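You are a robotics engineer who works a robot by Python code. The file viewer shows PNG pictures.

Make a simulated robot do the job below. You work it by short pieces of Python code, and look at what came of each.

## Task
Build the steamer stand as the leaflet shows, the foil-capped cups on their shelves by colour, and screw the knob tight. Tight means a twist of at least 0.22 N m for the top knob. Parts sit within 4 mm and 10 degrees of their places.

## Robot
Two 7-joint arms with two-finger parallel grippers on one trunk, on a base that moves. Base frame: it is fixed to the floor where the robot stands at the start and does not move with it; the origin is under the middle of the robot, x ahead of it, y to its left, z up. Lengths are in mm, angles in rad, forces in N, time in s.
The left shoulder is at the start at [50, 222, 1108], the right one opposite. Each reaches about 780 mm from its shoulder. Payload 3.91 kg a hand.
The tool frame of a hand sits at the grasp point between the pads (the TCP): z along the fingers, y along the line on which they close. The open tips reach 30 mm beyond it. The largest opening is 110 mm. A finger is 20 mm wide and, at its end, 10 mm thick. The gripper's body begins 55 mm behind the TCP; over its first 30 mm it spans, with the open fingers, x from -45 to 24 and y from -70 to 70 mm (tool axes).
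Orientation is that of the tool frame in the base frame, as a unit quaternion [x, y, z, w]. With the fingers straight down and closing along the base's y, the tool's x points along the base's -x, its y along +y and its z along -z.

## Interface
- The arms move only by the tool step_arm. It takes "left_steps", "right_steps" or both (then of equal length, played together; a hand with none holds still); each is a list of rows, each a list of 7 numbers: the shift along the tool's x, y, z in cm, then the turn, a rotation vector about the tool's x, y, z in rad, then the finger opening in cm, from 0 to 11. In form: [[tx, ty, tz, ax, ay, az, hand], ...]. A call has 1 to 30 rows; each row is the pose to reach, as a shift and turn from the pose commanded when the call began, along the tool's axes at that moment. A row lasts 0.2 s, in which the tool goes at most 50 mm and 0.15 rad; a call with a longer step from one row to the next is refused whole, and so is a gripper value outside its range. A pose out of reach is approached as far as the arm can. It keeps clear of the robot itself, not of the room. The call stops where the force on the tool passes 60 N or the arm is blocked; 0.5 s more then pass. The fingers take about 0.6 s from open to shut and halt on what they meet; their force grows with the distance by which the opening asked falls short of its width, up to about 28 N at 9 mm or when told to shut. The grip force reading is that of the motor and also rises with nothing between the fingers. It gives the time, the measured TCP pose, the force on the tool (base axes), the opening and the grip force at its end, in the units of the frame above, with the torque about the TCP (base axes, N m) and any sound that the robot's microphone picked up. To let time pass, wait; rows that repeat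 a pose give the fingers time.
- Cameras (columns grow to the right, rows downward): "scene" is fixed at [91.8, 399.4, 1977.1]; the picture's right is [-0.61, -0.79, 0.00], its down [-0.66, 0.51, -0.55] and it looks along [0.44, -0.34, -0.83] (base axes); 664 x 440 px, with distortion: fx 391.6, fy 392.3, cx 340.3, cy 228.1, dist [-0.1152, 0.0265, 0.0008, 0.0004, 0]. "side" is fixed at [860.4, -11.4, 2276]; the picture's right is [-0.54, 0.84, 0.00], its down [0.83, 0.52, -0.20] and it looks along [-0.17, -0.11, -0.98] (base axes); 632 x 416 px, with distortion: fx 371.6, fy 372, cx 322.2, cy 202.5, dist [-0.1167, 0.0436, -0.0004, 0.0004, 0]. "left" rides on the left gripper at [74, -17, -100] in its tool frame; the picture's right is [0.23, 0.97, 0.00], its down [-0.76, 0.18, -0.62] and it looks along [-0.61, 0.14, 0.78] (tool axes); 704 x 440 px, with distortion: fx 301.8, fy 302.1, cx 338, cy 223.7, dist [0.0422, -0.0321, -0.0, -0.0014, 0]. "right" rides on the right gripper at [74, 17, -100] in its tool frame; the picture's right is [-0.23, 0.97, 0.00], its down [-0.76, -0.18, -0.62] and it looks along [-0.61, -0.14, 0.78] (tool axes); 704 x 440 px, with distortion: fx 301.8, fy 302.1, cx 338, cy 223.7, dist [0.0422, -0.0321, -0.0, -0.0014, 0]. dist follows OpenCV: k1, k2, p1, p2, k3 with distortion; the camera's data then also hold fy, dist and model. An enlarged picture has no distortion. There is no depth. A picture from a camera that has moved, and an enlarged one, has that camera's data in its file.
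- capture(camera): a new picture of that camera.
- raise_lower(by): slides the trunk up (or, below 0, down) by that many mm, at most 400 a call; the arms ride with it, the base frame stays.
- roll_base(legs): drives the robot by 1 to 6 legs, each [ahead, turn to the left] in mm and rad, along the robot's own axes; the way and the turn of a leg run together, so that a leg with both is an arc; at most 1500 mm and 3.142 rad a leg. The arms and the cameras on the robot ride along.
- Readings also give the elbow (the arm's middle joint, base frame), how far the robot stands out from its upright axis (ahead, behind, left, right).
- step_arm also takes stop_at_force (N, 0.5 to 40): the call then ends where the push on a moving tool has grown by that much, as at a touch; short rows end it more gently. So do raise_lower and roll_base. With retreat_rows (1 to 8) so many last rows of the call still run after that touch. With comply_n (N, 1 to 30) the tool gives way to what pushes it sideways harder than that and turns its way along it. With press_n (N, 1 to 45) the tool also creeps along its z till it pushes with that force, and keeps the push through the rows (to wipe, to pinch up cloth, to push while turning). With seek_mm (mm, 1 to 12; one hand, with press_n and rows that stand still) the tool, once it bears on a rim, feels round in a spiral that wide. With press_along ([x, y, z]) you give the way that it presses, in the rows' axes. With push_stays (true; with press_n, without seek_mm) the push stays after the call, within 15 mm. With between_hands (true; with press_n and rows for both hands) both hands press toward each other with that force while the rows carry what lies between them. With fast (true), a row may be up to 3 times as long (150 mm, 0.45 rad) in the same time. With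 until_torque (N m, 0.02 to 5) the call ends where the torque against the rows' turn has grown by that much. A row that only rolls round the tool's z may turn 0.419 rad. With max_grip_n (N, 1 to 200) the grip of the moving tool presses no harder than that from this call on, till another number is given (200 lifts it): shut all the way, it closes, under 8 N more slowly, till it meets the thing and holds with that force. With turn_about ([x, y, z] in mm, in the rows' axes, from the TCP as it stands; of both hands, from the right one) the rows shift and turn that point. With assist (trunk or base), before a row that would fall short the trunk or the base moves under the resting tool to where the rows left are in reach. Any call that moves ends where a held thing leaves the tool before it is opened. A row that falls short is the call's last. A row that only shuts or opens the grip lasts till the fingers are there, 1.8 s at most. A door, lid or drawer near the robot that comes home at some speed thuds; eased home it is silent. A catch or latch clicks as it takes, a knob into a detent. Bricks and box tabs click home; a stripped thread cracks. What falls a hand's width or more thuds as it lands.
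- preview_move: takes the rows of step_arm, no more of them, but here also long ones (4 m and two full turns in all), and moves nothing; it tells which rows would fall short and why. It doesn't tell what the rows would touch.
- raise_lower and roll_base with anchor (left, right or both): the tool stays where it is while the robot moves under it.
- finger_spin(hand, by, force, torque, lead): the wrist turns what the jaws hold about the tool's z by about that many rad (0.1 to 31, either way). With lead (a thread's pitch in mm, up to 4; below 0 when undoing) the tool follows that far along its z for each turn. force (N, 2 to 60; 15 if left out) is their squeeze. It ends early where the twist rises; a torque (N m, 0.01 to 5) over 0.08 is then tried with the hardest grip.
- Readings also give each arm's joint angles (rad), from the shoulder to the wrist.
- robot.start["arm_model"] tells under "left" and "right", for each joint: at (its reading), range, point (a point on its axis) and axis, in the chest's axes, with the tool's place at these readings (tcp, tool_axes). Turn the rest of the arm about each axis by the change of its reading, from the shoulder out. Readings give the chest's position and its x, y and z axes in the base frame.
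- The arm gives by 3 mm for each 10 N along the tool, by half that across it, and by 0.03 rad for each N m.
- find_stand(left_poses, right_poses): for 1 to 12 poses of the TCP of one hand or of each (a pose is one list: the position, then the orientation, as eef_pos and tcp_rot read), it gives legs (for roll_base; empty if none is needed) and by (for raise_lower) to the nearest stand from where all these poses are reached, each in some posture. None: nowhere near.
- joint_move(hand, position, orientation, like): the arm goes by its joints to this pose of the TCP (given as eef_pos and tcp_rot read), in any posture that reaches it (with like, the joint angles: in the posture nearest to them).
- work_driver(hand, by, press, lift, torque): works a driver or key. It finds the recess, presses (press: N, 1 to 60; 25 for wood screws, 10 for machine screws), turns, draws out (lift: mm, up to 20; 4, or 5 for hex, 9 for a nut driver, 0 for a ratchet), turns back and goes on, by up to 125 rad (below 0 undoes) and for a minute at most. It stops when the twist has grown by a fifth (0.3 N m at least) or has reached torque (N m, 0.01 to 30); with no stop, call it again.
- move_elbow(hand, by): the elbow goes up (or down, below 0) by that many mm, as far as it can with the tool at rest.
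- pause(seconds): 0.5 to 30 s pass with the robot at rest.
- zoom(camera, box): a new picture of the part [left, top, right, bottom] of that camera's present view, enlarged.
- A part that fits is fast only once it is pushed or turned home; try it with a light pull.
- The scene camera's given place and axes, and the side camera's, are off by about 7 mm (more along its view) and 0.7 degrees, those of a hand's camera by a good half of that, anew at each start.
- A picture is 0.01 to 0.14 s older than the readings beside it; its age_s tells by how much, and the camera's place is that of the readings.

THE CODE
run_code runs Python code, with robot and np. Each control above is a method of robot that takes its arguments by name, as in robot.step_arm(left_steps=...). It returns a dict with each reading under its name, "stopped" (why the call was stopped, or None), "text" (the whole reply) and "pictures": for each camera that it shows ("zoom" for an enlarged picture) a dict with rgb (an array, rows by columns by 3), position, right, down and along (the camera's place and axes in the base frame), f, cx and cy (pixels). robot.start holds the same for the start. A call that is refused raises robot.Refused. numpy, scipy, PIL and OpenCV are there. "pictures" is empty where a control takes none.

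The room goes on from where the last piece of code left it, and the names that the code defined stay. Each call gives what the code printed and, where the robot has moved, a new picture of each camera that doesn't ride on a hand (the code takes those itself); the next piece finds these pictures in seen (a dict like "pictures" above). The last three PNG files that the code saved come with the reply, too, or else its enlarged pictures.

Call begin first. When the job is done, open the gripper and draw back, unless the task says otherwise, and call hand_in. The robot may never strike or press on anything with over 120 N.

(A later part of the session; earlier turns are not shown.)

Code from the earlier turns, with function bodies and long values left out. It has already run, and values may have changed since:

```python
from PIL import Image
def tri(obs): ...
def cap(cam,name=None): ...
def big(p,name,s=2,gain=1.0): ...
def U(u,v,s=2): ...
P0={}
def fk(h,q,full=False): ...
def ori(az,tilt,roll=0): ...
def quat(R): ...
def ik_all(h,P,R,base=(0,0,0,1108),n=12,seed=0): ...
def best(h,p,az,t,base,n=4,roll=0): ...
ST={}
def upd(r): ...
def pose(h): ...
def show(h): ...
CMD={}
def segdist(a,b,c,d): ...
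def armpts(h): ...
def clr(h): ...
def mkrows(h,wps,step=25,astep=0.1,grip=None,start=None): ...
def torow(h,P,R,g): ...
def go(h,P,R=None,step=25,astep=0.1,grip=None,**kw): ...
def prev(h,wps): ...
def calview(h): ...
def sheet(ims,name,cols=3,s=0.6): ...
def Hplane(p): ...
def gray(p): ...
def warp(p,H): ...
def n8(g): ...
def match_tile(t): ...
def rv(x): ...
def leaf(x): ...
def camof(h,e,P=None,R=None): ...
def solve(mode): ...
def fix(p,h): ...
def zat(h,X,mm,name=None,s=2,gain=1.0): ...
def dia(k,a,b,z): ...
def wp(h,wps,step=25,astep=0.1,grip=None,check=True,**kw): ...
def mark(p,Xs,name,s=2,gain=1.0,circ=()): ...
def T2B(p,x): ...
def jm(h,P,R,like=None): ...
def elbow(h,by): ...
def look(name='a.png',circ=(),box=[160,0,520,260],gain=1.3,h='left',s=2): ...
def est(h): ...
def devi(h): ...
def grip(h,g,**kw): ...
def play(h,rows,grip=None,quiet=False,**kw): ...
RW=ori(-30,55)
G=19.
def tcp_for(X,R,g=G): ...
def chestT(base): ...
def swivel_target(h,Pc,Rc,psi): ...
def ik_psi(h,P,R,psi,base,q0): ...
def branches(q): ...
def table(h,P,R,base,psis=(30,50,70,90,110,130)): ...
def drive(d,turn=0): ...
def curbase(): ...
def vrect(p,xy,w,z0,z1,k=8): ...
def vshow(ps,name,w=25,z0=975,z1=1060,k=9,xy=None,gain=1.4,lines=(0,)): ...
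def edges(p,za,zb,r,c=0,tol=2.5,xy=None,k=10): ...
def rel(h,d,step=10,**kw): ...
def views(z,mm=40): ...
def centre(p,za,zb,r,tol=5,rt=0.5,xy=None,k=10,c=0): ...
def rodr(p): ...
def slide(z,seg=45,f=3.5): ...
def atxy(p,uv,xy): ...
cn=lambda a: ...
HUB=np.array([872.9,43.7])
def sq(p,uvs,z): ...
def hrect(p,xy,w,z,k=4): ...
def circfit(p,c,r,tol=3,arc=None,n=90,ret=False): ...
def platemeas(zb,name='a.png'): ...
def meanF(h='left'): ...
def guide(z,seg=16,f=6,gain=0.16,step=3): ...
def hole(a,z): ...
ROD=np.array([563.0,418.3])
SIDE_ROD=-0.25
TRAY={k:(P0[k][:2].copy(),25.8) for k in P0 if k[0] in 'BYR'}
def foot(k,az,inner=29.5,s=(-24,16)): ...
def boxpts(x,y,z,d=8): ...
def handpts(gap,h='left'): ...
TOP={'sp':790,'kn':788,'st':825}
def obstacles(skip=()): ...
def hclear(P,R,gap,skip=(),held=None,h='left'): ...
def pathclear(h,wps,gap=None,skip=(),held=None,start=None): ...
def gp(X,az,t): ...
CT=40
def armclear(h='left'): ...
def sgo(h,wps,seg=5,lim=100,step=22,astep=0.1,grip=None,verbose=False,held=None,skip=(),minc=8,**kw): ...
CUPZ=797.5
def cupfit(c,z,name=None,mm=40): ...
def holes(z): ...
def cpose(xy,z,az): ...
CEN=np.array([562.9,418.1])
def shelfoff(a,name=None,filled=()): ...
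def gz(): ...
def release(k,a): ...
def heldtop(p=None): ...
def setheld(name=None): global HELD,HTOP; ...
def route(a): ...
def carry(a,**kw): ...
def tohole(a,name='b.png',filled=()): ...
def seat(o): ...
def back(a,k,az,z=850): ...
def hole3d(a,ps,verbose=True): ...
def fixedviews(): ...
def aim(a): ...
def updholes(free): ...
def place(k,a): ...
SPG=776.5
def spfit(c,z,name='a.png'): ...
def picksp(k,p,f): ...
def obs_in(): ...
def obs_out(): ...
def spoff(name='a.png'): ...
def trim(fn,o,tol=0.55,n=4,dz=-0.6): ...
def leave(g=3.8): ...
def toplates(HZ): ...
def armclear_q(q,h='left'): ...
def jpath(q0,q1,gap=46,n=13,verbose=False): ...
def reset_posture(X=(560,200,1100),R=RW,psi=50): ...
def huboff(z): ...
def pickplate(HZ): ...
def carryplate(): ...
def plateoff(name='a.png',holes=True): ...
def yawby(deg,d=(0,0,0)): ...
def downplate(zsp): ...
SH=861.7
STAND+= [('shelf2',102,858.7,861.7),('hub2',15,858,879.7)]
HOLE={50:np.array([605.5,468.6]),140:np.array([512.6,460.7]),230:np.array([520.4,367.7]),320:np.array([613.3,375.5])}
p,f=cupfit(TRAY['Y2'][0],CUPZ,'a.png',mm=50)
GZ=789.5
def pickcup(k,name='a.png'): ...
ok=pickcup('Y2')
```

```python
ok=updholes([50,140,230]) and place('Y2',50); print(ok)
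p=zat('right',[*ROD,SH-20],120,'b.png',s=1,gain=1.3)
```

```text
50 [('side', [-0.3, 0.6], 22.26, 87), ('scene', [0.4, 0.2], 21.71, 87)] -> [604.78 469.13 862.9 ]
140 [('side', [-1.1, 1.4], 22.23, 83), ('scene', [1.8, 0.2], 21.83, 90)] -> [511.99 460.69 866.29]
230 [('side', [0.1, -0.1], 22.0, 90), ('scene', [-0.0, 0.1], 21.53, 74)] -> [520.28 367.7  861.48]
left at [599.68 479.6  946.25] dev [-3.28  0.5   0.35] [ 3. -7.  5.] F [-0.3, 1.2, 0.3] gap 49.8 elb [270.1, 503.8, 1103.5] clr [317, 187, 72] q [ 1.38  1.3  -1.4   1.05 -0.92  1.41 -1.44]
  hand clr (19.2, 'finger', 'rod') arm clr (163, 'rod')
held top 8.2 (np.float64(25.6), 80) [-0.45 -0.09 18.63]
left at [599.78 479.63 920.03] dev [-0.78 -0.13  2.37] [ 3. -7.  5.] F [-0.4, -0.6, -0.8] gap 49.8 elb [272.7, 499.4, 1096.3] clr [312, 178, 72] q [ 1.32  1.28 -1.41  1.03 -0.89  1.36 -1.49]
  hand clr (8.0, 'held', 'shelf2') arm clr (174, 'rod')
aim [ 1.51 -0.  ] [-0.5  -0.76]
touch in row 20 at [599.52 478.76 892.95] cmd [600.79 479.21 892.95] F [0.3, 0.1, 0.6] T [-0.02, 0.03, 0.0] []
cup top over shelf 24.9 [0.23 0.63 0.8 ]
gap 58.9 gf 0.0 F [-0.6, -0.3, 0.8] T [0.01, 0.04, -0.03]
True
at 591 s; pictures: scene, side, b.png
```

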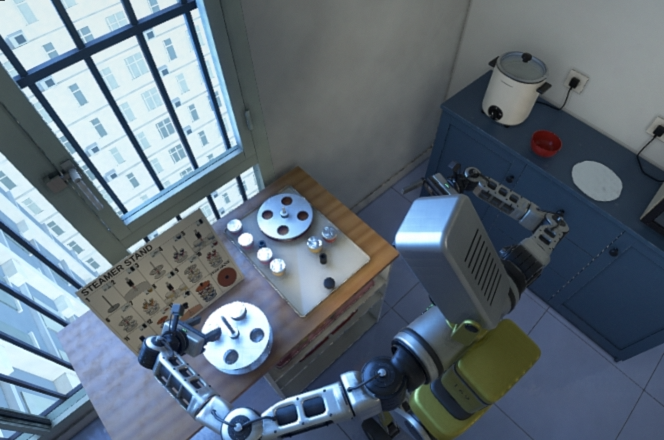

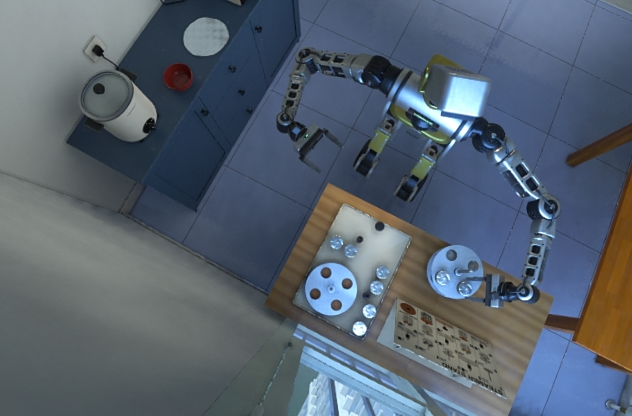

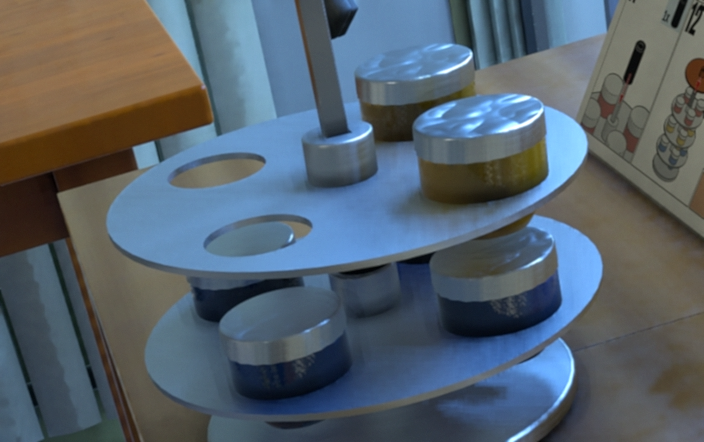

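```python
ok=back(50,'Y4',-10)
ok=ok and pickcup('Y4') and updholes([140,230]) and place('Y4',140); print(ok)
p=zat('right',[*ROD,SH-20],120,'b.png',s=1,gain=1.3)
```

```text
left at [696.23 183.25 864.55] dev [-1.63  2.55 -1.35] [-3. -2.  5.] F [0.5, -0.5, -0.3] gap 59.7 elb [370.7, 410.6, 1019.7] clr [190, 140, 213] q [ 1.07  0.76 -1.25  1.67 -2.42  1.04  0.83]
  hand clr (15.7, 'finger', 'rod') arm clr (133, 'rod')
pick clr (20.4, 'finger', 'R2')
cup (array([708.71, 182.41]), np.float64(25.2), 69) off [  0.37   0.6  -28.37]
left at [696.98 183.76 804.66] dev [-0.28  1.74 -0.46] [-4. -2.  3.] F [0.1, -1.2, -0.3] gap 59.7 elb [368.1, 404.4, 992.5] clr [196, 145, 211] q [ 0.96  0.72 -1.27  1.57 -2.52  0.92  0.84]
gap 50.3 gf 28.3 F [0.1, -0.2, 0.4] T [-0.01, 0.02, 0.01]
  lift 6.1 [-0.28  0.24 -1.09] 50.3 27.9
  lift 6.3 [-0.1  -0.15 -0.87] 50.3 28.2
  lift 6.8 [-0.11  0.2  -1.04] 50.3 27.6
  lift 7.6 [-0.01  0.03 -0.73] 50.3 28.2
held top 7.8 (np.float64(25.69), 85) [-0.21 -0.36 18.83]
140 [('side', [-1.0, 0.6], 21.96, 83), ('scene', [0.6, 0.1], 21.72, 90)] -> [511.65 460.58 864.21]
230 [('side', [-0.7, 0.3], 21.86, 90), ('scene', [0.2, -0.5], 22.26, 49)] -> None
left at [502.26 467.98 946.25] dev [-0.56 -1.88 -2.15] [ 3. -6.  5.] F [-0.2, -0.8, -1.4] gap 50.3 elb [123.5, 516.6, 1147.6] clr [436, 214, 78] q [ 1.19  1.81 -1.39  1.77 -0.95  0.88 -0.98]
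  hand clr (30.8, 'held', 'hub2') arm clr (146, 'rod')
held top 7.7 (np.float64(25.55), 83) [-0.29 -0.19 18.76]
left at [502.45 468.04 920.58] dev [-1.85 -2.44 -1.88] [ 3. -6.  5.] F [0.9, 0.1, -1.5] gap 50.3 elb [132.4, 517.7, 1145.1] clr [433, 206, 78] q [ 1.16  1.79 -1.45  1.75 -0.92  0.81 -1.05]
  hand clr (8.0, 'held', 'shelf2') arm clr (201, 'rod')
aim [1.29 1.87] [ 0.94 -0.87]
touch in row 19 at [503.43 468.38 894.94] cmd [504.08 469.15 894.94] F [-0.1, 0.8, 0.3] T [-0.09, 0.0, 0.01] []
cup top over shelf 26.4 [-0.03  0.42  0.44]
gap 59.3 gf 0.2 F [-0.1, 0.6, -0.2] T [0.0, -0.02, -0.02]
True
at 628 s; pictures: scene, side, a.png, b.png
```

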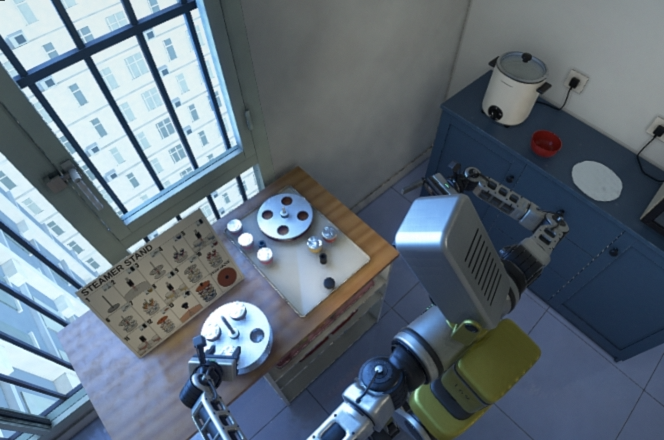

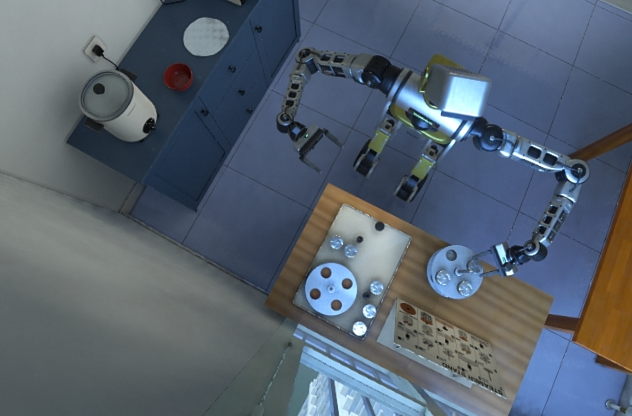

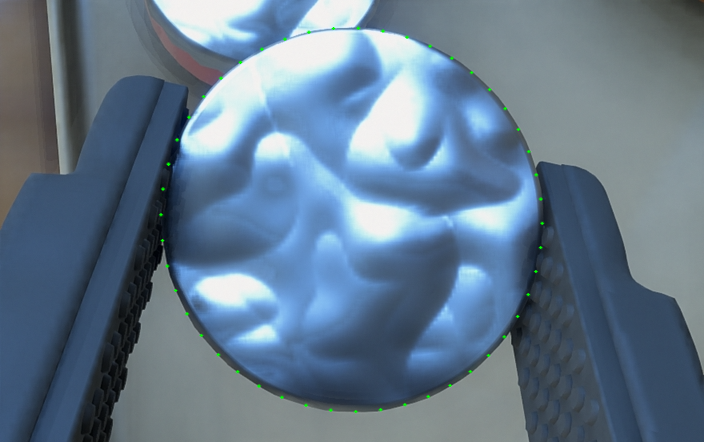

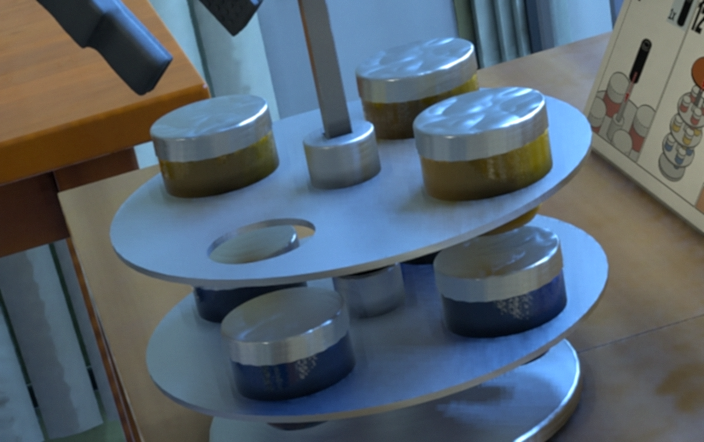

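```python
ok=back(140,'Y1',-47)
ok=ok and pickcup('Y1') and updholes([230]) and place('Y1',230); print(ok)
p=zat('right',[*ROD,SH-20],120,'b.png',s=1,gain=1.3)
```

```text
left at [695.91  37.91 864.55] dev [-0.61 -1.31  0.95] [ 4. -2.  1.] F [0.8, 0.8, 0.2] gap 59.3 elb [415.0, 337.5, 1002.7] clr [170, 165, 298] q [ 1.08  0.47 -1.21  1.44 -2.08  0.93  0.08]
  hand clr (23.2, 'finger', 'Y4') arm clr (146, 'rod')
pick clr (8.6, 'finger', 'R1')
cup (array([703.82,  28.49]), np.float64(25.24), 69) off [ -0.76  -0.42 -24.89]
left at [695.42  38.   806.82] dev [ 0.08  1.1  -0.42] [ 3. -2.  3.] F [0.2, -0.1, -0.9] gap 59.3 elb [407.3, 324.4, 979.8] clr [181, 174, 295] q [ 0.99  0.43 -1.24  1.33 -2.11  0.81  0.02]
gap 50.5 gf 28.8 F [-1.2, 0.7, 0.0] T [0.04, -0.01, -0.03]
  lift 5.2 [ 0.07  0.05 -0.57] 50.5 28.0
  lift 6.2 [ 0.31  0.19 -1.17] 50.5 28.2
  lift 6.4 [ 0.13 -0.15 -1.01] 50.5 27.8
  lift 6.4 [ 0.32 -0.08 -1.25] 50.5 27.9
held top 6.5 (np.float64(25.63), 82) [ 0.27 -0.16 19.22]
230 [('side', [-0.2, -0.2], 21.72, 90), ('scene', [-0.2, -0.2], 21.83, 72)] -> [520.06 367.54 861.72]
left at [507.56 366.28 946.25] dev [-0.36  0.42  0.65] [ 5. -3.  4.] F [0.4, 0.1, -1.9] gap 50.1 elb [154.1, 515.8, 1155.6] clr [423, 204, 76] q [ 0.83  1.73 -1.03  2.37 -2.25  0.92  1.05]
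  hand clr (27.7, 'finger', 'rod') arm clr (148, 'rod')
held top 6.4 (np.float64(25.59), 85) [ 0.19 -0.19 19.17]
left at [507.66 366.26 921.9 ] dev [-1.26  1.64 -1.7 ] [ 3. -3.  3.] F [0.8, -0.2, -0.9] gap 50.1 elb [164.2, 517.9, 1149.8] clr [419, 197, 77] q [ 0.79  1.71 -1.1   2.36 -2.37  0.87  1.12]
  hand clr (8.0, 'held', 'shelf2') arm clr (192, 'rod')
aim [ 1.59 -1.57] [-1.3   0.39]
touch in row 18 at [507.8  364.69 896.34] cmd [508.28 365.14 896.34] F [-1.0, -0.4, 1.3] T [0.05, 0.0, -0.04] []
cup top over shelf 26.5 [-0.15 -0.34  0.59]
gap 59.7 gf 0.0 F [-0.1, -0.7, 0.9] T [0.0, -0.02, 0.0]
True
at 663 s; pictures: scene, side, a.png, b.png
```

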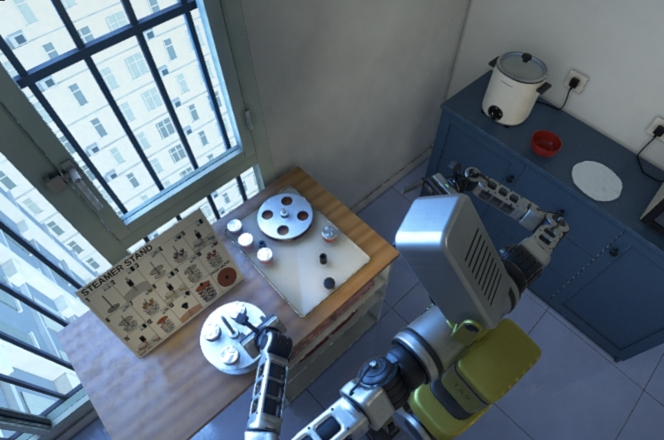

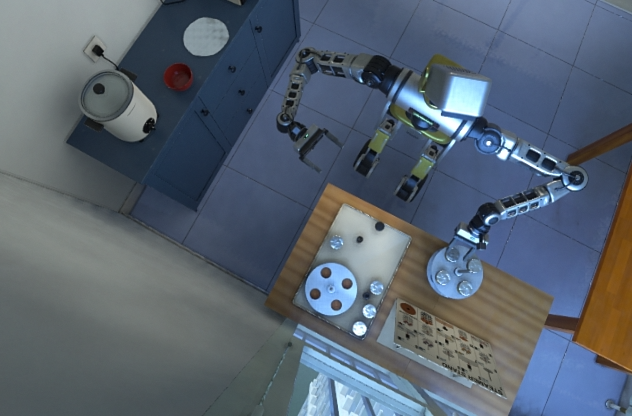

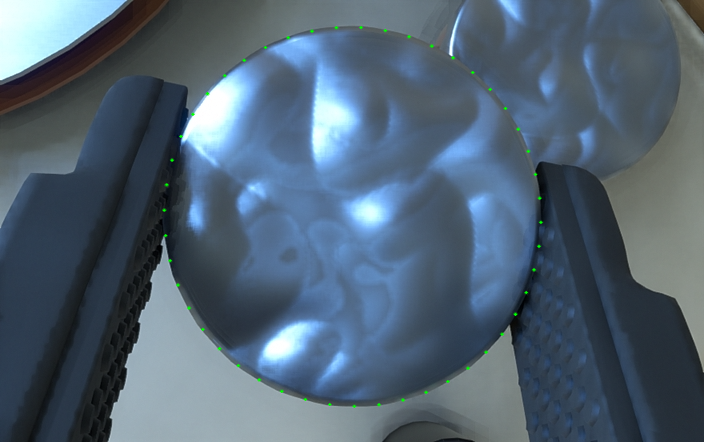

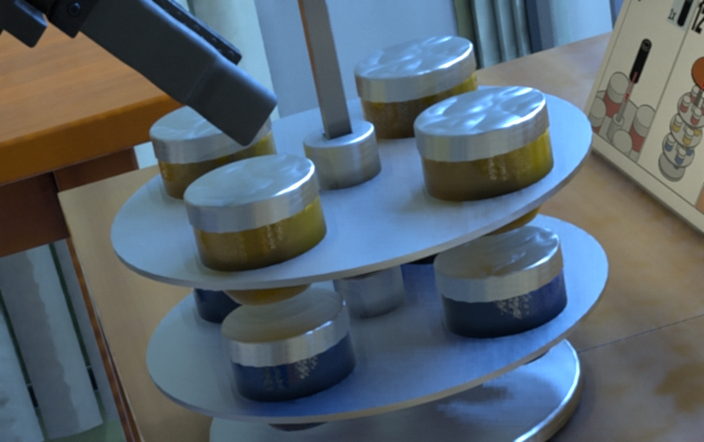

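```python
k='sp3'
print([(az,hclear(*gp((*TRAY[k][0],SPG),az,55),38,skip=(k,))) for az in range(-70,21,10)])
for az in(-60,-50):
    P,R=gp((*TRAY[k][0],SPG),az,55); table('left',P,R,curbase(),psis=(50,70,90))
sgo('left',[gp((560,270,950),-15,45)])
elbow('left',-(ST['left_elbow'][2]-970))
```

```text
[(-70, (10.5, 'body', 'knob')), (-60, (10.5, 'body', 'knob')), (-50, (2.2, 'body', 'knob')), (-40, (-8.3, 'body', 'knob')), (-30, (-8.3, 'body', 'knob')), (-20, (-8.3, 'body', 'knob')), (-10, (-8.3, 'body', 'knob')), (0, (2.7, 'body', 'knob')), (10, (10.5, 'body', 'knob')), (20, (10.5, 'body', 'knob'))]
    50 elb [322. 350. 905.] A [ 0.55  0.5  -0.8 ] B [-2.59  2.64  2.34] q4 1.51 w+ [-1.93  0.73 -0.61]
    70 elb [353. 380. 953.] A [ 0.79  0.63 -1.19] B [-2.36  2.51  1.95] q4 1.51 w+ [-1.77  0.5  -0.49]
    90 elb [ 386.  388. 1008.] A [ 1.08  0.67 -1.62] B [-2.07  2.47  1.52] q4 1.51 w+ [-1.59  0.26 -0.42]
    50 elb [313. 353. 900.] A [ 0.51  0.51 -0.84] B [-2.63  2.63  2.3 ] q4 1.61 w+ [-2.25  0.66 -0.22]
    70 elb [348. 382. 951.] A [ 0.77  0.64 -1.23] B [-2.37  2.5   1.92] q4 1.61 w+ [-2.27  0.46  0.09]
    90 elb [ 385.  389. 1008.] A [ 1.08  0.67 -1.66] B [-2.07  2.47  1.48] q4 1.61 w+ [-2.52  0.29  0.6 ]
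left at [547.02 273.48 963.44] dev [-2.32 -0.18  0.26] [ 2. -3.  9.] F [0.5, 0.4, -0.1] gap 59.7 elb [217.7, 515.1, 1102.1] clr [369, 203, 146] q [ 0.85  1.46 -0.94  2.35 -2.22  0.95  0.8 ]
  hand clr (24.3, 'finger', 'Y1') arm clr (200, 'rod')
elbow None [214.9, 480.9, 980.3] [355, 201, 143] [ 0.15  1.05 -0.06  2.35 -2.26  1.31  0.49] [-2.22  0.22 -2.14]
at 666 s; pictures: scene, side
```

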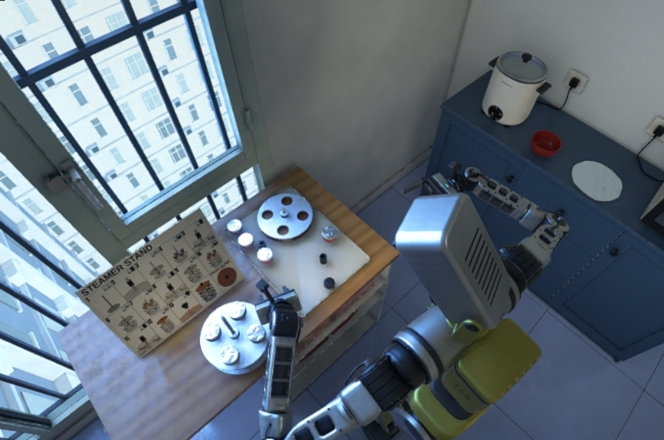

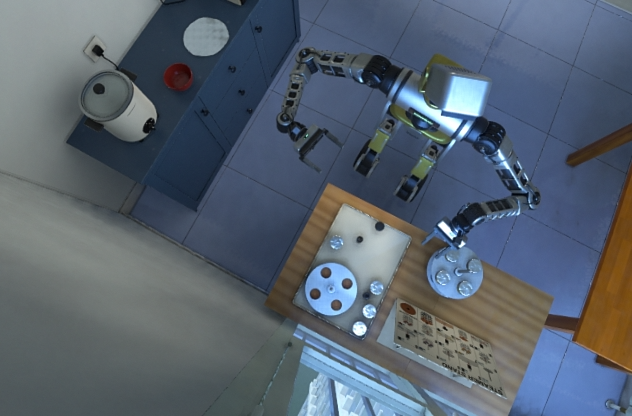

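```python
ok=sgo('left',[gp((610,140,890),-12,52)],grip=3.8)
if ST['left_elbow'][2]<1130: elbow('left',1160-ST['left_elbow'][2])
ok=ok and sgo('left',[gp((*TRAY[k][0],845),12,55),gp((*TRAY[k][0],818),12,55)],step=14); meanF()
p,f=spfit(TRAY[k][0],790); print(f,TRAY[k])
def picksp(k):
    R=CMD['left'][1]
    for dz in(12,0):
        p,f=spfit(TRAY[k][0],790); off=np.r_[f[0],SPG]-T2B(p,[0,0,G]); print('off',off,f)
        if np.linalg.norm(off[:2])>4.5 or f[2]<60: return False
        if not wp('left',[(CMD['left'][0]+off*[.6,.6,1]+[0,0,dz],R)],step=5,stop_at_force=4): return False
    grip('left',0,max_grip_n=200); meanF()
    if not 22<ST['left_finger_gap']<28: return False
    rel('left',(0,0,10),step=2,quiet=True); meanF(); rel('left',(0,0,60),step=8); del TRAY[k]
    g=T2B(fix(cap('left'),'left'),[0,0,G]); p,f=spfit(g[:2],g[2]+790-SPG); print('in hand',f[0]-T2B(p,[0,0,G])[:2],f[1:]); return f[2]>60
print(ok and picksp(k))
```

```text
left at [595.35 143.11 901.7 ] dev [-0.25 -2.31  0.2 ] [ 5. -5.  7.] F [-0.5, 0.1, -0.5] gap 38.3 elb [312.4, 418.8, 951.9] clr [251, 220, 265] q [ 0.63  0.78 -0.92  2.19 -2.87  1.27  0.94]
  hand clr (74.5, 'finger', 'shelf2') arm clr (162, 'Y1')
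elbow None [391.4, 417.7, 1160.6] [224, 200, 267] [ 1.79  0.78 -2.23  2.2  -2.81  1.01  1.79] [-0.45 -2.81  0.5 ]
left at [629.17  33.67 828.9 ] dev [ 0.63  2.33 -2.  ] [ 4. -4.  0.] F [0.1, 0.3, 1.0] gap 38.3 elb [459.0, 252.8, 1076.4] clr [201, 201, 389] q [ 1.44  0.18 -2.05  1.67 -2.71  1.47  2.09]
  hand clr (15.0, 'finger', 'sp3') arm clr (172, 'knob')
(array([644.19,  38.48]), np.float64(12.87), 90) (array([644.39,  36.91]), 13)
off [ -1.03  -0.04 -40.59] (array([644.19,  38.48]), np.float64(12.87), 90)
left at [628.55  33.65 800.31] dev [-0.05 -1.65 -0.71] [ 4. -4.  0.] F [0.3, -0.9, -0.4] gap 38.3 elb [459.9, 249.2, 1054.6] clr [204, 204, 391] q [ 1.38  0.15 -2.08  1.61 -2.75  1.45  2.11]
off [  0.4    2.03 -12.55] (array([644.16,  37.86]), np.float64(12.92), 90)
left at [628.79  34.87 787.76] dev [-0.69 -0.47  0.44] [ 5. -4.  3.] F [0.3, 0.1, 0.0] gap 38.3 elb [454.8, 246.6, 1048.9] clr [204, 204, 389] q [ 1.35  0.15 -2.09  1.58 -2.77  1.43  2.12]
gap 24.7 gf 28.1 F [0.0, 0.0, 0.8] T [-0.02, 0.0, -0.01]
left at [628.79  34.87 857.76] dev [ 0.11 -1.27 -1.46] [ 3. -4.  2.] F [-0.1, -0.4, 0.6] gap 24.7 elb [461.9, 260.9, 1089.4] clr [200, 200, 388] q [ 1.49  0.2  -2.01  1.73 -2.67  1.5   2.05]
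in hand [0.24 0.16] (np.float64(12.66), 81)
True
at 682 s; pictures: scene, side, a.png
```

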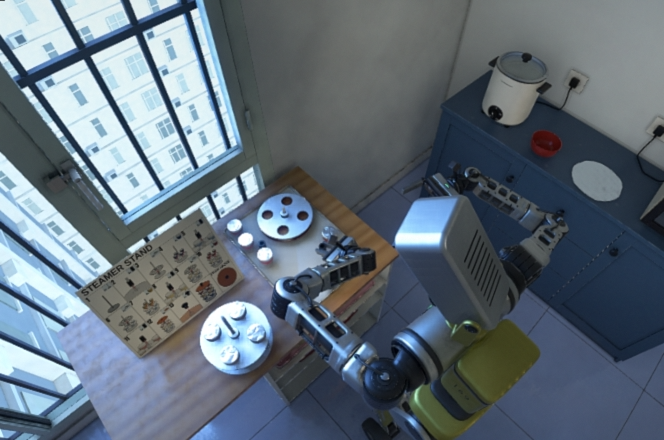

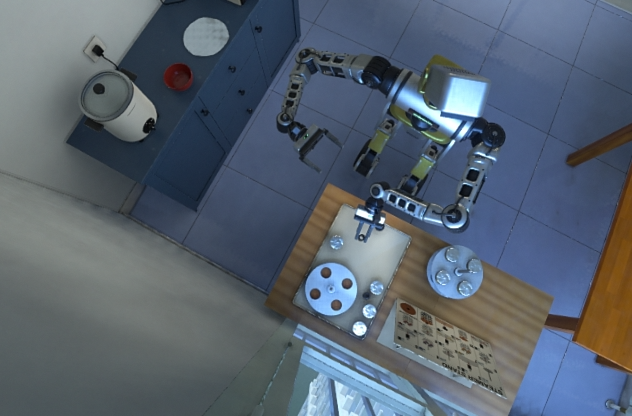

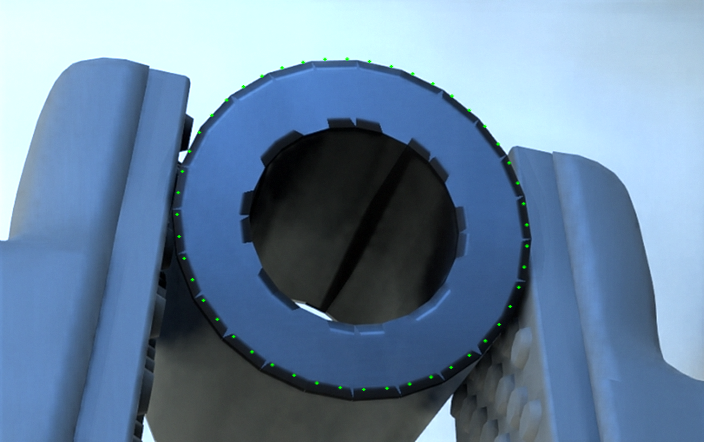

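```python
SPH=(13,-24,14)
def carrysp():
    if not sgo('left',[gp((670,120,950),-30,55)],held=SPH,step=18): return False
    if ST['left_elbow'][2]>930: elbow('left',-(ST['left_elbow'][2]-915))
    if not sgo('left',[gp((630,200,1065),-30,55),gp((*ROD,1065),-30,55),gp((*ROD,1038),-30,55)],held=SPH,minc=4,step=18): return False
    obs_in(); return True
if carrysp(): o=spoff()
```

```text
left at [656.52 127.78 960.9 ] dev [-1.12 -0.38 -0.8 ] [ 1. -3.  2.] F [0.0, -0.4, 0.0] gap 24.7 elb [377.5, 431.1, 1174.2] clr [246, 186, 225] q [ 1.85  0.85 -2.11  1.97 -2.52  0.54  1.26]
  hand clr (66.7, 'finger', 'R1') arm clr (184, 'rod')
elbow None [332.2, 360.3, 919.1] [240, 193, 225] [ 0.59  0.52 -0.47  1.97 -2.49  1.23  0.2 ] [-1.42 -0.08 -1.  ]
left at [ 549.52  426.08 1048.9 ] dev [-1.32  0.22 -0.3 ] [ 2. -2.  5.] F [-0.1, 0.1, -0.6] gap 24.7 elb [213.4, 461.9, 953.9] clr [351, 223, 37] q [ 0.15  0.89  0.62  1.9  -1.7   1.56 -0.43]
  hand clr (6.0, 'held', 'rod') arm clr (153, 'shelf2')
right at [500. 130. 975.] dev [-0.9  4.   3.1] [-5. -9.  2.] F [-0.1, 0.0, 0.0] gap 110.1 elb [287.8, -270.0, 861.8] clr [742, 472, 290] q [ 0.39  0.21 -0.93  1.82 -1.15  0.25 -1.48]
right (-1.9, 25.9) (-0.85, 11.21) left [-1.07  0.53] (np.float64(12.82), 47) side (-0.55, 26.5) zb 1015.6
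offset [-0.95  0.59] res [ 0.02 -0.14 -0.12]
at 698 s; pictures: scene, side, a.png
```

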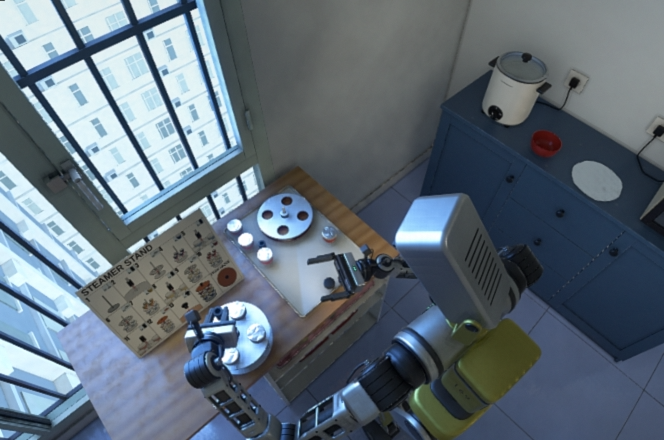

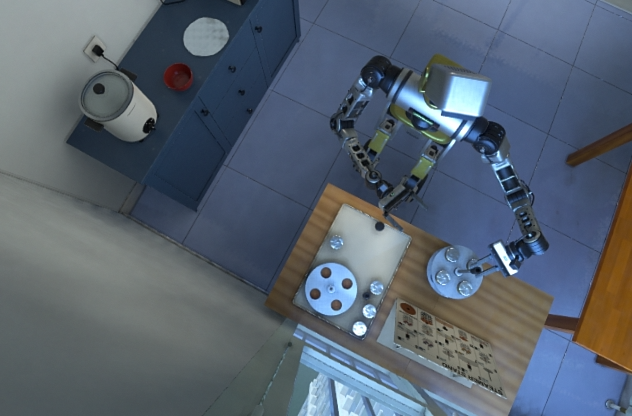

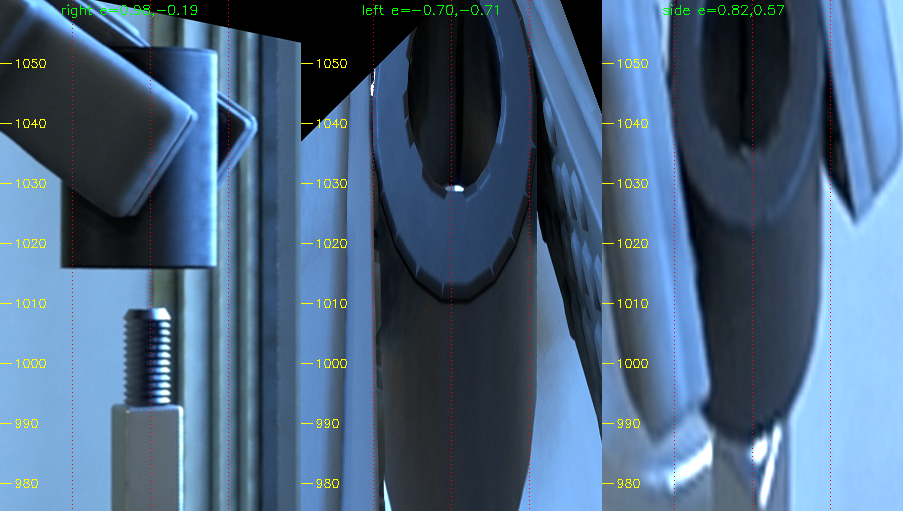

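```python
def downsp(o,zh):
    rel('left',(-o[0]*.6,-o[1]*.6,-3),step=3,quiet=True)
    if not rel('left',(0,0,-15),step=2,stop_at_force=3): return False
    o=trim(spoff,spoff(),tol=0.6,n=3)
    if np.linalg.norm(o)>1.1 or not rel('left',(-o[0]*.5,-o[1]*.5,-13),step=1.5,stop_at_force=3.5): return False
    if not guide(zh+22.5+10.9+7,seg=28,f=5,step=4): return False
    rel('left',(0,0,-14),step=1.2,stop_at_force=4); z=est('left')[0][2]-10.9-22.5; print('spacer foot at',z); return abs(z-zh)<2.5
ok=downsp(o,879.7); print(ok)
p=zat('right',[*ROD,890],120,'b.png',s=1,gain=1.3)
```

```text
left at [ 550.09  425.73 1030.9 ] dev [-2.19 -1.33  0.1 ] [ 2. -2.  5.] F [0.2, -0.2, -0.2] gap 24.7 elb [210.0, 452.5, 943.8] clr [356, 211, 22] q [ 0.12  0.85  0.62  1.9  -1.72  1.54 -0.46]
right (-0.9, 25.9) (-0.95, 11.21) left [-0.04 -1.73] (np.float64(12.9), 51) side (-0.55, 26.3) zb 997.5
offset [-0.14 -1.11] res [ 0.05 -0.45 -0.38]
right (-0.35, 25.8) (-0.95, 11.21) left [-0.23  0.37] (np.float64(12.84), 47) side (0.5, 26.4) zb 997.5
offset [ 0.61 -0.1 ] res [ 0.03 -0.31 -0.27]
right (-0.3, 25.9) (-0.85, 11.21) left [-0.26 -0.04] (np.float64(12.8), 49) side (0.45, 26.5) zb 995.9
offset [ 0.53 -0.3 ] res [ 0.05 -0.44 -0.38]
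right (-1.65, 25.8) (-0.85, 11.21) left [-0.74 -0.28] (np.float64(12.88), 51) side (-0.8, 26.4) zb 994.9
offset [-0.81 -0.04] res [ 0.02 -0.14 -0.12]
left at [ 549.85  426.73 1016.1 ] dev [-2.85  0.07 -0.8 ] [ 2. -2.  5.] F [0.0, -0.9, 0.0] gap 24.7 elb [202.5, 448.3, 936.1] clr [361, 205, 17] q [ 0.08  0.82  0.64  1.9  -1.73  1.52 -0.49]
[549.85 426.73 988.1 ] [ 0.14 -0.21 -0.28] [-0.05, 0.01, -0.04]
[549.85 426.73 960.1 ] [-0.22 -0.11  0.22] [0.01, 0.0, -0.01]
[549.85 426.73 932.1 ] [-0.13 -0.1   0.01] [0.0, 0.02, 0.0]
[549.85 426.73 920.1 ] [-0.34  0.43  0.18] [0.02, -0.03, 0.01]
touch in row 10 at [549.51 425.82 913.11] cmd [549.85 426.73 913.11] F [-0.7, 0.0, -0.4] T [-0.02, -0.03, -0.01] []
spacer foot at 879.7061246310963
True
at 718 s; pictures: scene, side, a.png, b.png
```

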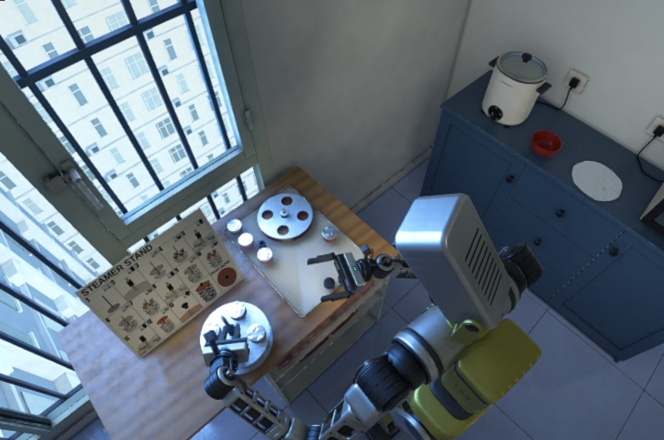

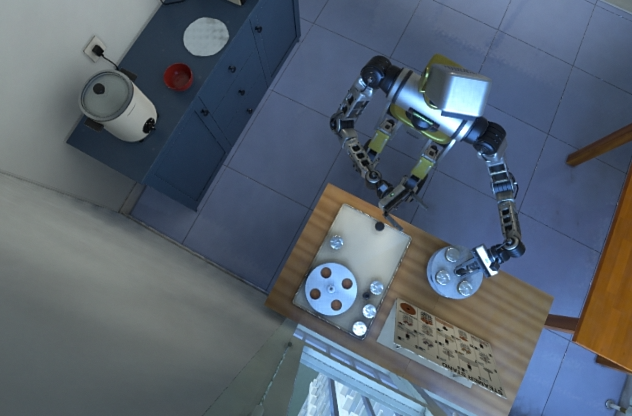

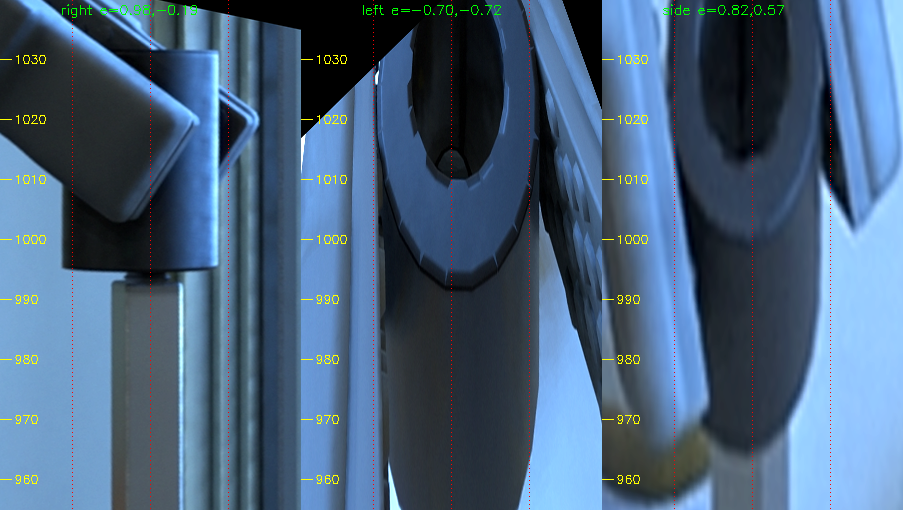

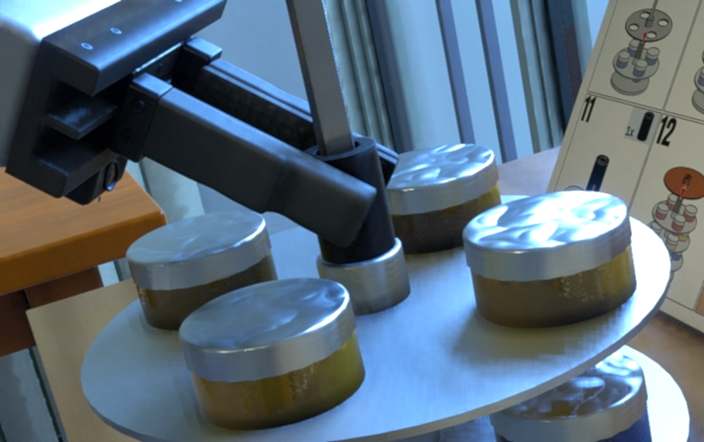

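```python
leave(); STAND.append(('sp_3',13,879,916)); HZ=845.7-42
ok=toplates(HZ); print(ok)
if ok: print(pathclear('left',[(tcp_for((*HUB,HZ-3),RW),RW)],skip=('stack',)),prev('left',[(tcp_for((*HUB,HZ-8),RW),RW)]))
p=look('b.png',s=1,gain=1,circ=[((*HUB,HZ),14.7)])
```

```text
gap 37.5 gf 0.0 F [-0.5, 0.0, -0.1] T [-0.01, -0.01, -0.02]
!! stopped/short: None at [ 491.2 -223.  1045.1] [1.2 7.  5.1] [-0.01 -0.01  0.  ] F [-0.1, 0.2, -0.5]
left at [640. 150. 940.] dev [ 1.3 -1.7  0.8] [ 2. -2.  5.] F [-0.5, 1.0, -0.2] gap 45.6 elb [297.3, 318.2, 874.1] clr [285, 199, 203] q [ 0.39  0.34 -0.21  2.02 -2.55  1.32 -0.05]
  hand clr (11.6, 'finger', 'rod') arm clr (146, 'Y1')
left at [790.  60. 930.] dev [0.2 0.6 0.7] [ 1. -0.  4.] F [0.2, 0.3, -0.6] gap 45.6 elb [398.6, 232.4, 940.1] clr [247, 231, 296] q [ 0.83  0.07 -0.38  1.24 -2.66  1.04 -0.15]
  hand clr (100.6, 'finger', 'stack') arm clr (144, 'Y1')
drive None [175.3, 1.8, -0.008] yaw 0.0005 dev [-0.81  0.7   0.62] [ 0.87  0.74 -0.76]
(133, 'Y1')
left at [859.42  51.48 870.9 ] dev [-0.02  1.32  0.7 ] [ 1. -2.  4.] F [-0.7, -0.3, 0.3] gap 45.6 elb [455.8, 225.4, 930.8] clr [225, 222, 330] q [ 0.8   0.04 -0.41  1.07 -2.64  0.86 -0.21]
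  hand clr (92.1, 'body', 'R2') arm clr (140, 'Y1')
True
((36.2, 'finger', 'table'), array([859.,  51., 812.])) every row is in reach
at 737 s; pictures: scene, side, b.png
```

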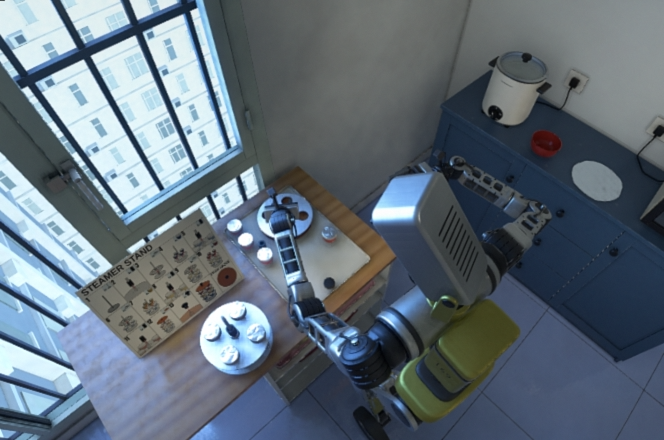

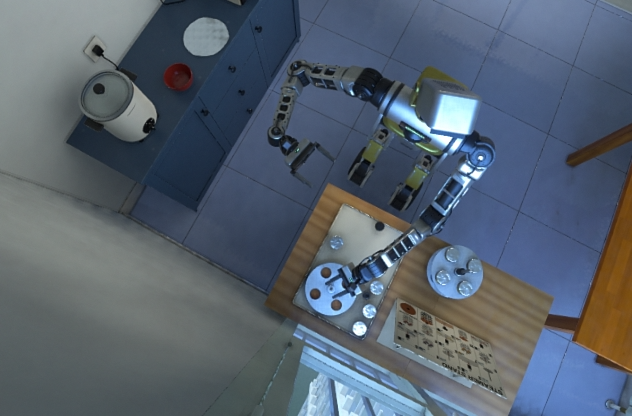

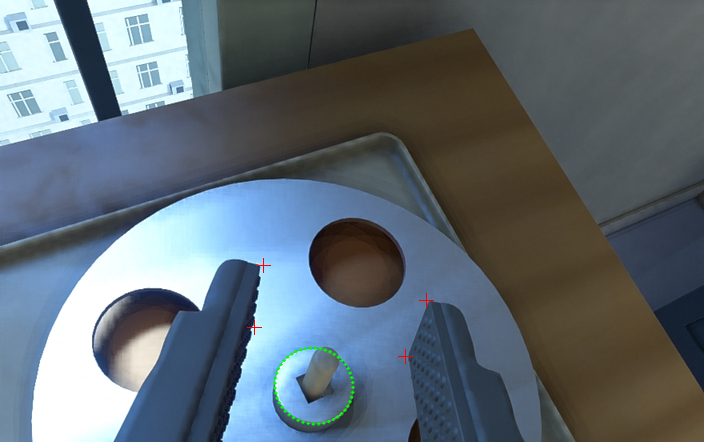

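```python
ok=pickplate(HZ); print(ok); p=look('b.png',s=1,gain=1)
if ok:
    TOP['st']=783
    if carryplate(): o=plateoff()
```

```text
hub (array([872.77,  43.27]), np.float64(14.66), 83) off [  1.15  -1.58 -57.25]
touch in row 9 at [859.04  51.38 811.47] cmd [860.11  50.54 811.47] F [0.3, -0.6, 1.4] T [-0.04, -0.01, 0.02] []
hub top by touch 803.3842699416883
hub (array([872.26,  42.57]), np.float64(14.58), 71) off [ 0.07 -0.45  1.31]
gap 29.0 gf 28.2 F [0.2, -0.2, -0.5] T [0.01, -0.02, 0.0]
[-0.07  0.13 -0.03]
[860.11  50.54 827.27] [ 0.27 -0.4  -2.2 ]
[860.11  50.54 841.27] [-0.26 -0.06 -2.28]
[860.11  50.54 855.27] [ 0.19 -0.26 -2.11]
[860.11  50.54 869.27] [ 0.    0.27 -2.04]
[860.11  50.54 883.27] [ 0.09  0.15 -2.32]
True
left at [850.  54. 925.] dev [-1.4  0.7  0. ] [ 3. -1.  5.] F [-0.7, -0.2, -1.8] gap 29.0 elb [459.2, 233.8, 939.0] clr [212, 210, 325] q [ 0.83  0.08 -0.43  1.23 -2.64  1.01 -0.11]
  hand clr (75.8, 'held', 'sp4') arm clr (131, 'Y1')
left at [800.  60. 950.] dev [ 0.5  0.3 -2.9] [2. 1. 7.] F [-0.1, 0.7, -2.7] gap 29.0 elb [438.4, 246.7, 916.5] clr [210, 206, 301] q [ 0.72  0.13 -0.41  1.53 -2.69  1.18 -0.03]
  hand clr (107.9, 'held', 'R2') arm clr (121, 'Y1')
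drive None [118.6, 2.1, -0.006] yaw 0.0008 dev [ 0.4   0.49 -2.07] [0.11 0.07 0.07]
left at [ 549.52  426.08 1046.9 ] dev [-1.02  0.12 -2.1 ] [2. 1. 7.] F [0.5, -0.3, -3.2] gap 29.0 elb [232.3, 438.2, 932.8] clr [328, 219, 34] q [ 0.24  0.78  0.64  1.9  -1.79  1.67 -0.46]
  hand clr (15.6, 'finger', 'rod') arm clr (136, 'shelf2')
right at [500. 130. 975.] dev [ 0.  -0.5  0.1] [2. 0. 1.] F [-0.7, -0.5, -0.4] gap 110.1 elb [280.1, -272.2, 856.9] clr [747, 478, 296] q [ 0.36  0.21 -0.91  1.83 -1.15  0.27 -1.48]
zb 1015.0 rod (-0.0, 11.09) plate (4.0, 210.1) side [-1.41 -0.05] 75 left [-1.8  -0.19] 64 -> offset [ 2.33 -4.07] res [-1.91  1.05  2.89 -2.72] yaw 4.8
at 769 s; pictures: scene, side, b.png, a.png
```

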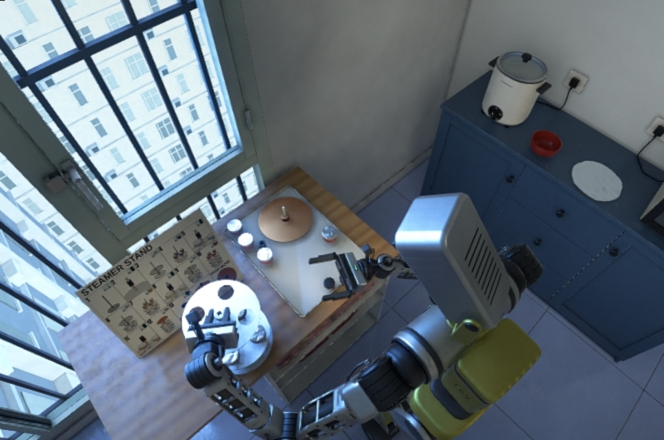

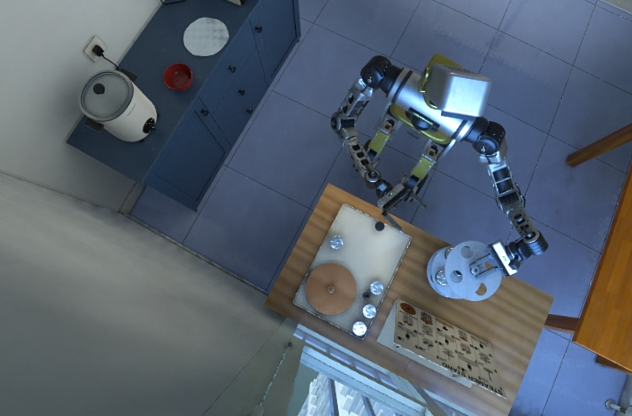

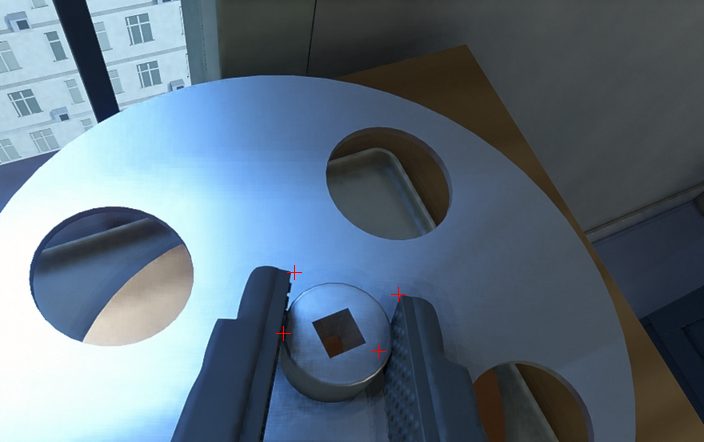

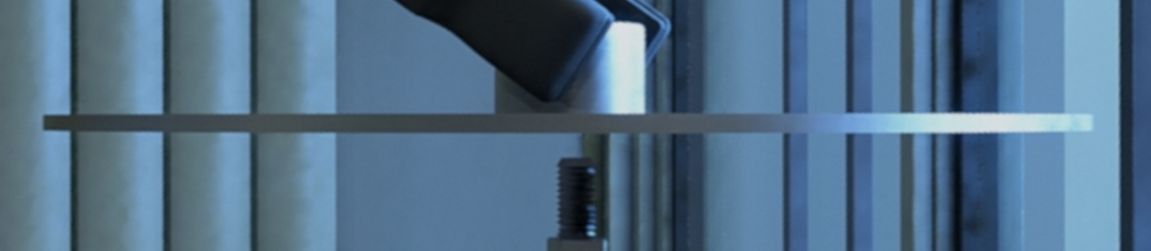

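```python
def plateoff(name='a.png',holes=True,r=102):
    meanF(); P,R=est('left'); zb=(P+R[:,2]*G)[2]-19
    pr=zat('right',[*ROD,zb],125); pd=zat('side',[*ROD,zb],25); pl=zat('left',[*ROD,zb+21],10)
    d=np.linalg.norm(ROD-pr['position'][:2]); hw=r/np.sqrt(1-(r/d)**2); zc=pr['position'][2]
    za=zc+(zb+1.5-zc)/(1-(r/d)**2)
    im,e=vrect(pr,ROD,115,zb-25,zb+25,5); Image.fromarray(im).save(name)
    c=circfit(pd,[*ROD,zb+3],r,tol=4); f=circfit(pl,[*ROD,zb+21],14.6,tol=4)
    a=centre(pr,*RODZ,rodr(pr),tol=2); b=centre(pr,za-0.8,za+0.8,hw,rt=0.6,tol=1.3,c=a[0]+((c[0]+f[0])/2-ROD)@a[2])
    ee=lambda p:(lambda d:np.array([d[1],-d[0]])/np.linalg.norm(d))(ROD-p['position'][:2])
    A=np.array([1.5*a[2],2*ee(pd),[.7,0],[0,.7]]); y=np.r_[1.5*(b[0]-a[0]),2*((c[0]-ROD)@ee(pd)-SIDE_ROD),.7*(f[0]-ROD)]
    o=np.linalg.lstsq(A,y,rcond=None)[0]; yaw=None
    if holes:
        h1=circfit(pd,[*(c[0]+HOLE[50]-CEN),zb+3],21.9,tol=5); h2=circfit(pd,[*(c[0]+HOLE[230]-CEN),zb+3],21.9,tol=5); dd=h1[0]-h2[0]
        yaw=round(np.degrees(np.arctan2(dd[1],dd[0]))-45,1)
    print('zb',round(zb,1),'rod',a[:2],'plate',b[:2],'side',c[0]-ROD,c[2],'left',f[0]-ROD,f[2],'-> offset',o,'res',A@o-y,'yaw',yaw); return o
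RODZ=(955,975)
o=plateoff(); o=trim(plateoff,o,tol=0.7)
ok=np.linalg.norm(o)<1 and rel('left',(-o[0]*.4,-o[1]*.4,-(est('left')[0][2]-29.9-995.5)),step=1.5,stop_at_force=2.5)
o=plateoff()
if ok: o=trim(plateoff,o,tol=0.45,dz=-0.3)
pl=zat('left',[*ROD,1016],10,'b.png',s=1)
```

```text
zb 1015.0 rod (0.0, 11.09) plate (-1.5, 209.69) side [-1.39 -0.06] 75 left [-1.81 -0.18] 64 -> offset [-1.43  0.27] res [ 0.07 -0.18  0.27  0.32] yaw 4.8
zb 1014.4 rod (0.0, 11.09) plate (-0.37, 209.8) side [-0.19 -0.73] 75 left [-1.44 -0.66] 62 -> offset [-0.44 -0.13] res [-0.06 -0.24  0.7   0.37] yaw 4.8
left at [ 550.63  425.96 1027.35] dev [-2.03 -1.96 -3.95] [2. 1. 7.] F [0.5, -1.0, -2.4] gap 29.0 elb [223.3, 435.1, 923.4] clr [335, 208, 18] q [ 0.2   0.74  0.65  1.91 -1.81  1.64 -0.49]
zb 994.5 rod (0.0, 11.09) plate (-0.32, 210.2) side [-0.48 -1.29] 76 left [-1.23 -1.08] 62 -> offset [-0.55 -0.85] res [-0.09 -0.12  0.48  0.16] yaw 4.8
zb 995.3 rod (0.0, 11.09) plate (1.02, 210.1) side [ 0.93 -1.37] 74 left [0.69 0.03] 64 -> offset [ 0.77 -0.55] res [-0.24  0.19  0.06 -0.4 ] yaw 4.8
zb 995.3 rod (0.0, 11.09) plate (0.99, 210.1) side [ 0.97 -1.44] 75 left [0.67 0.  ] 64 -> offset [ 0.75 -0.54] res [-0.22  0.18  0.06 -0.38] yaw 4.8
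zb 994.9 rod (-0.05, 11.09) plate (-0.11, 209.5) side [-0.12 -0.16] 75 left [-0.86  0.52] 63 -> offset [-0.16  0.36] res [-0.24  0.01  0.49 -0.12] yaw 4.8
at 777 s; pictures: scene, side, a.png, b.png
```

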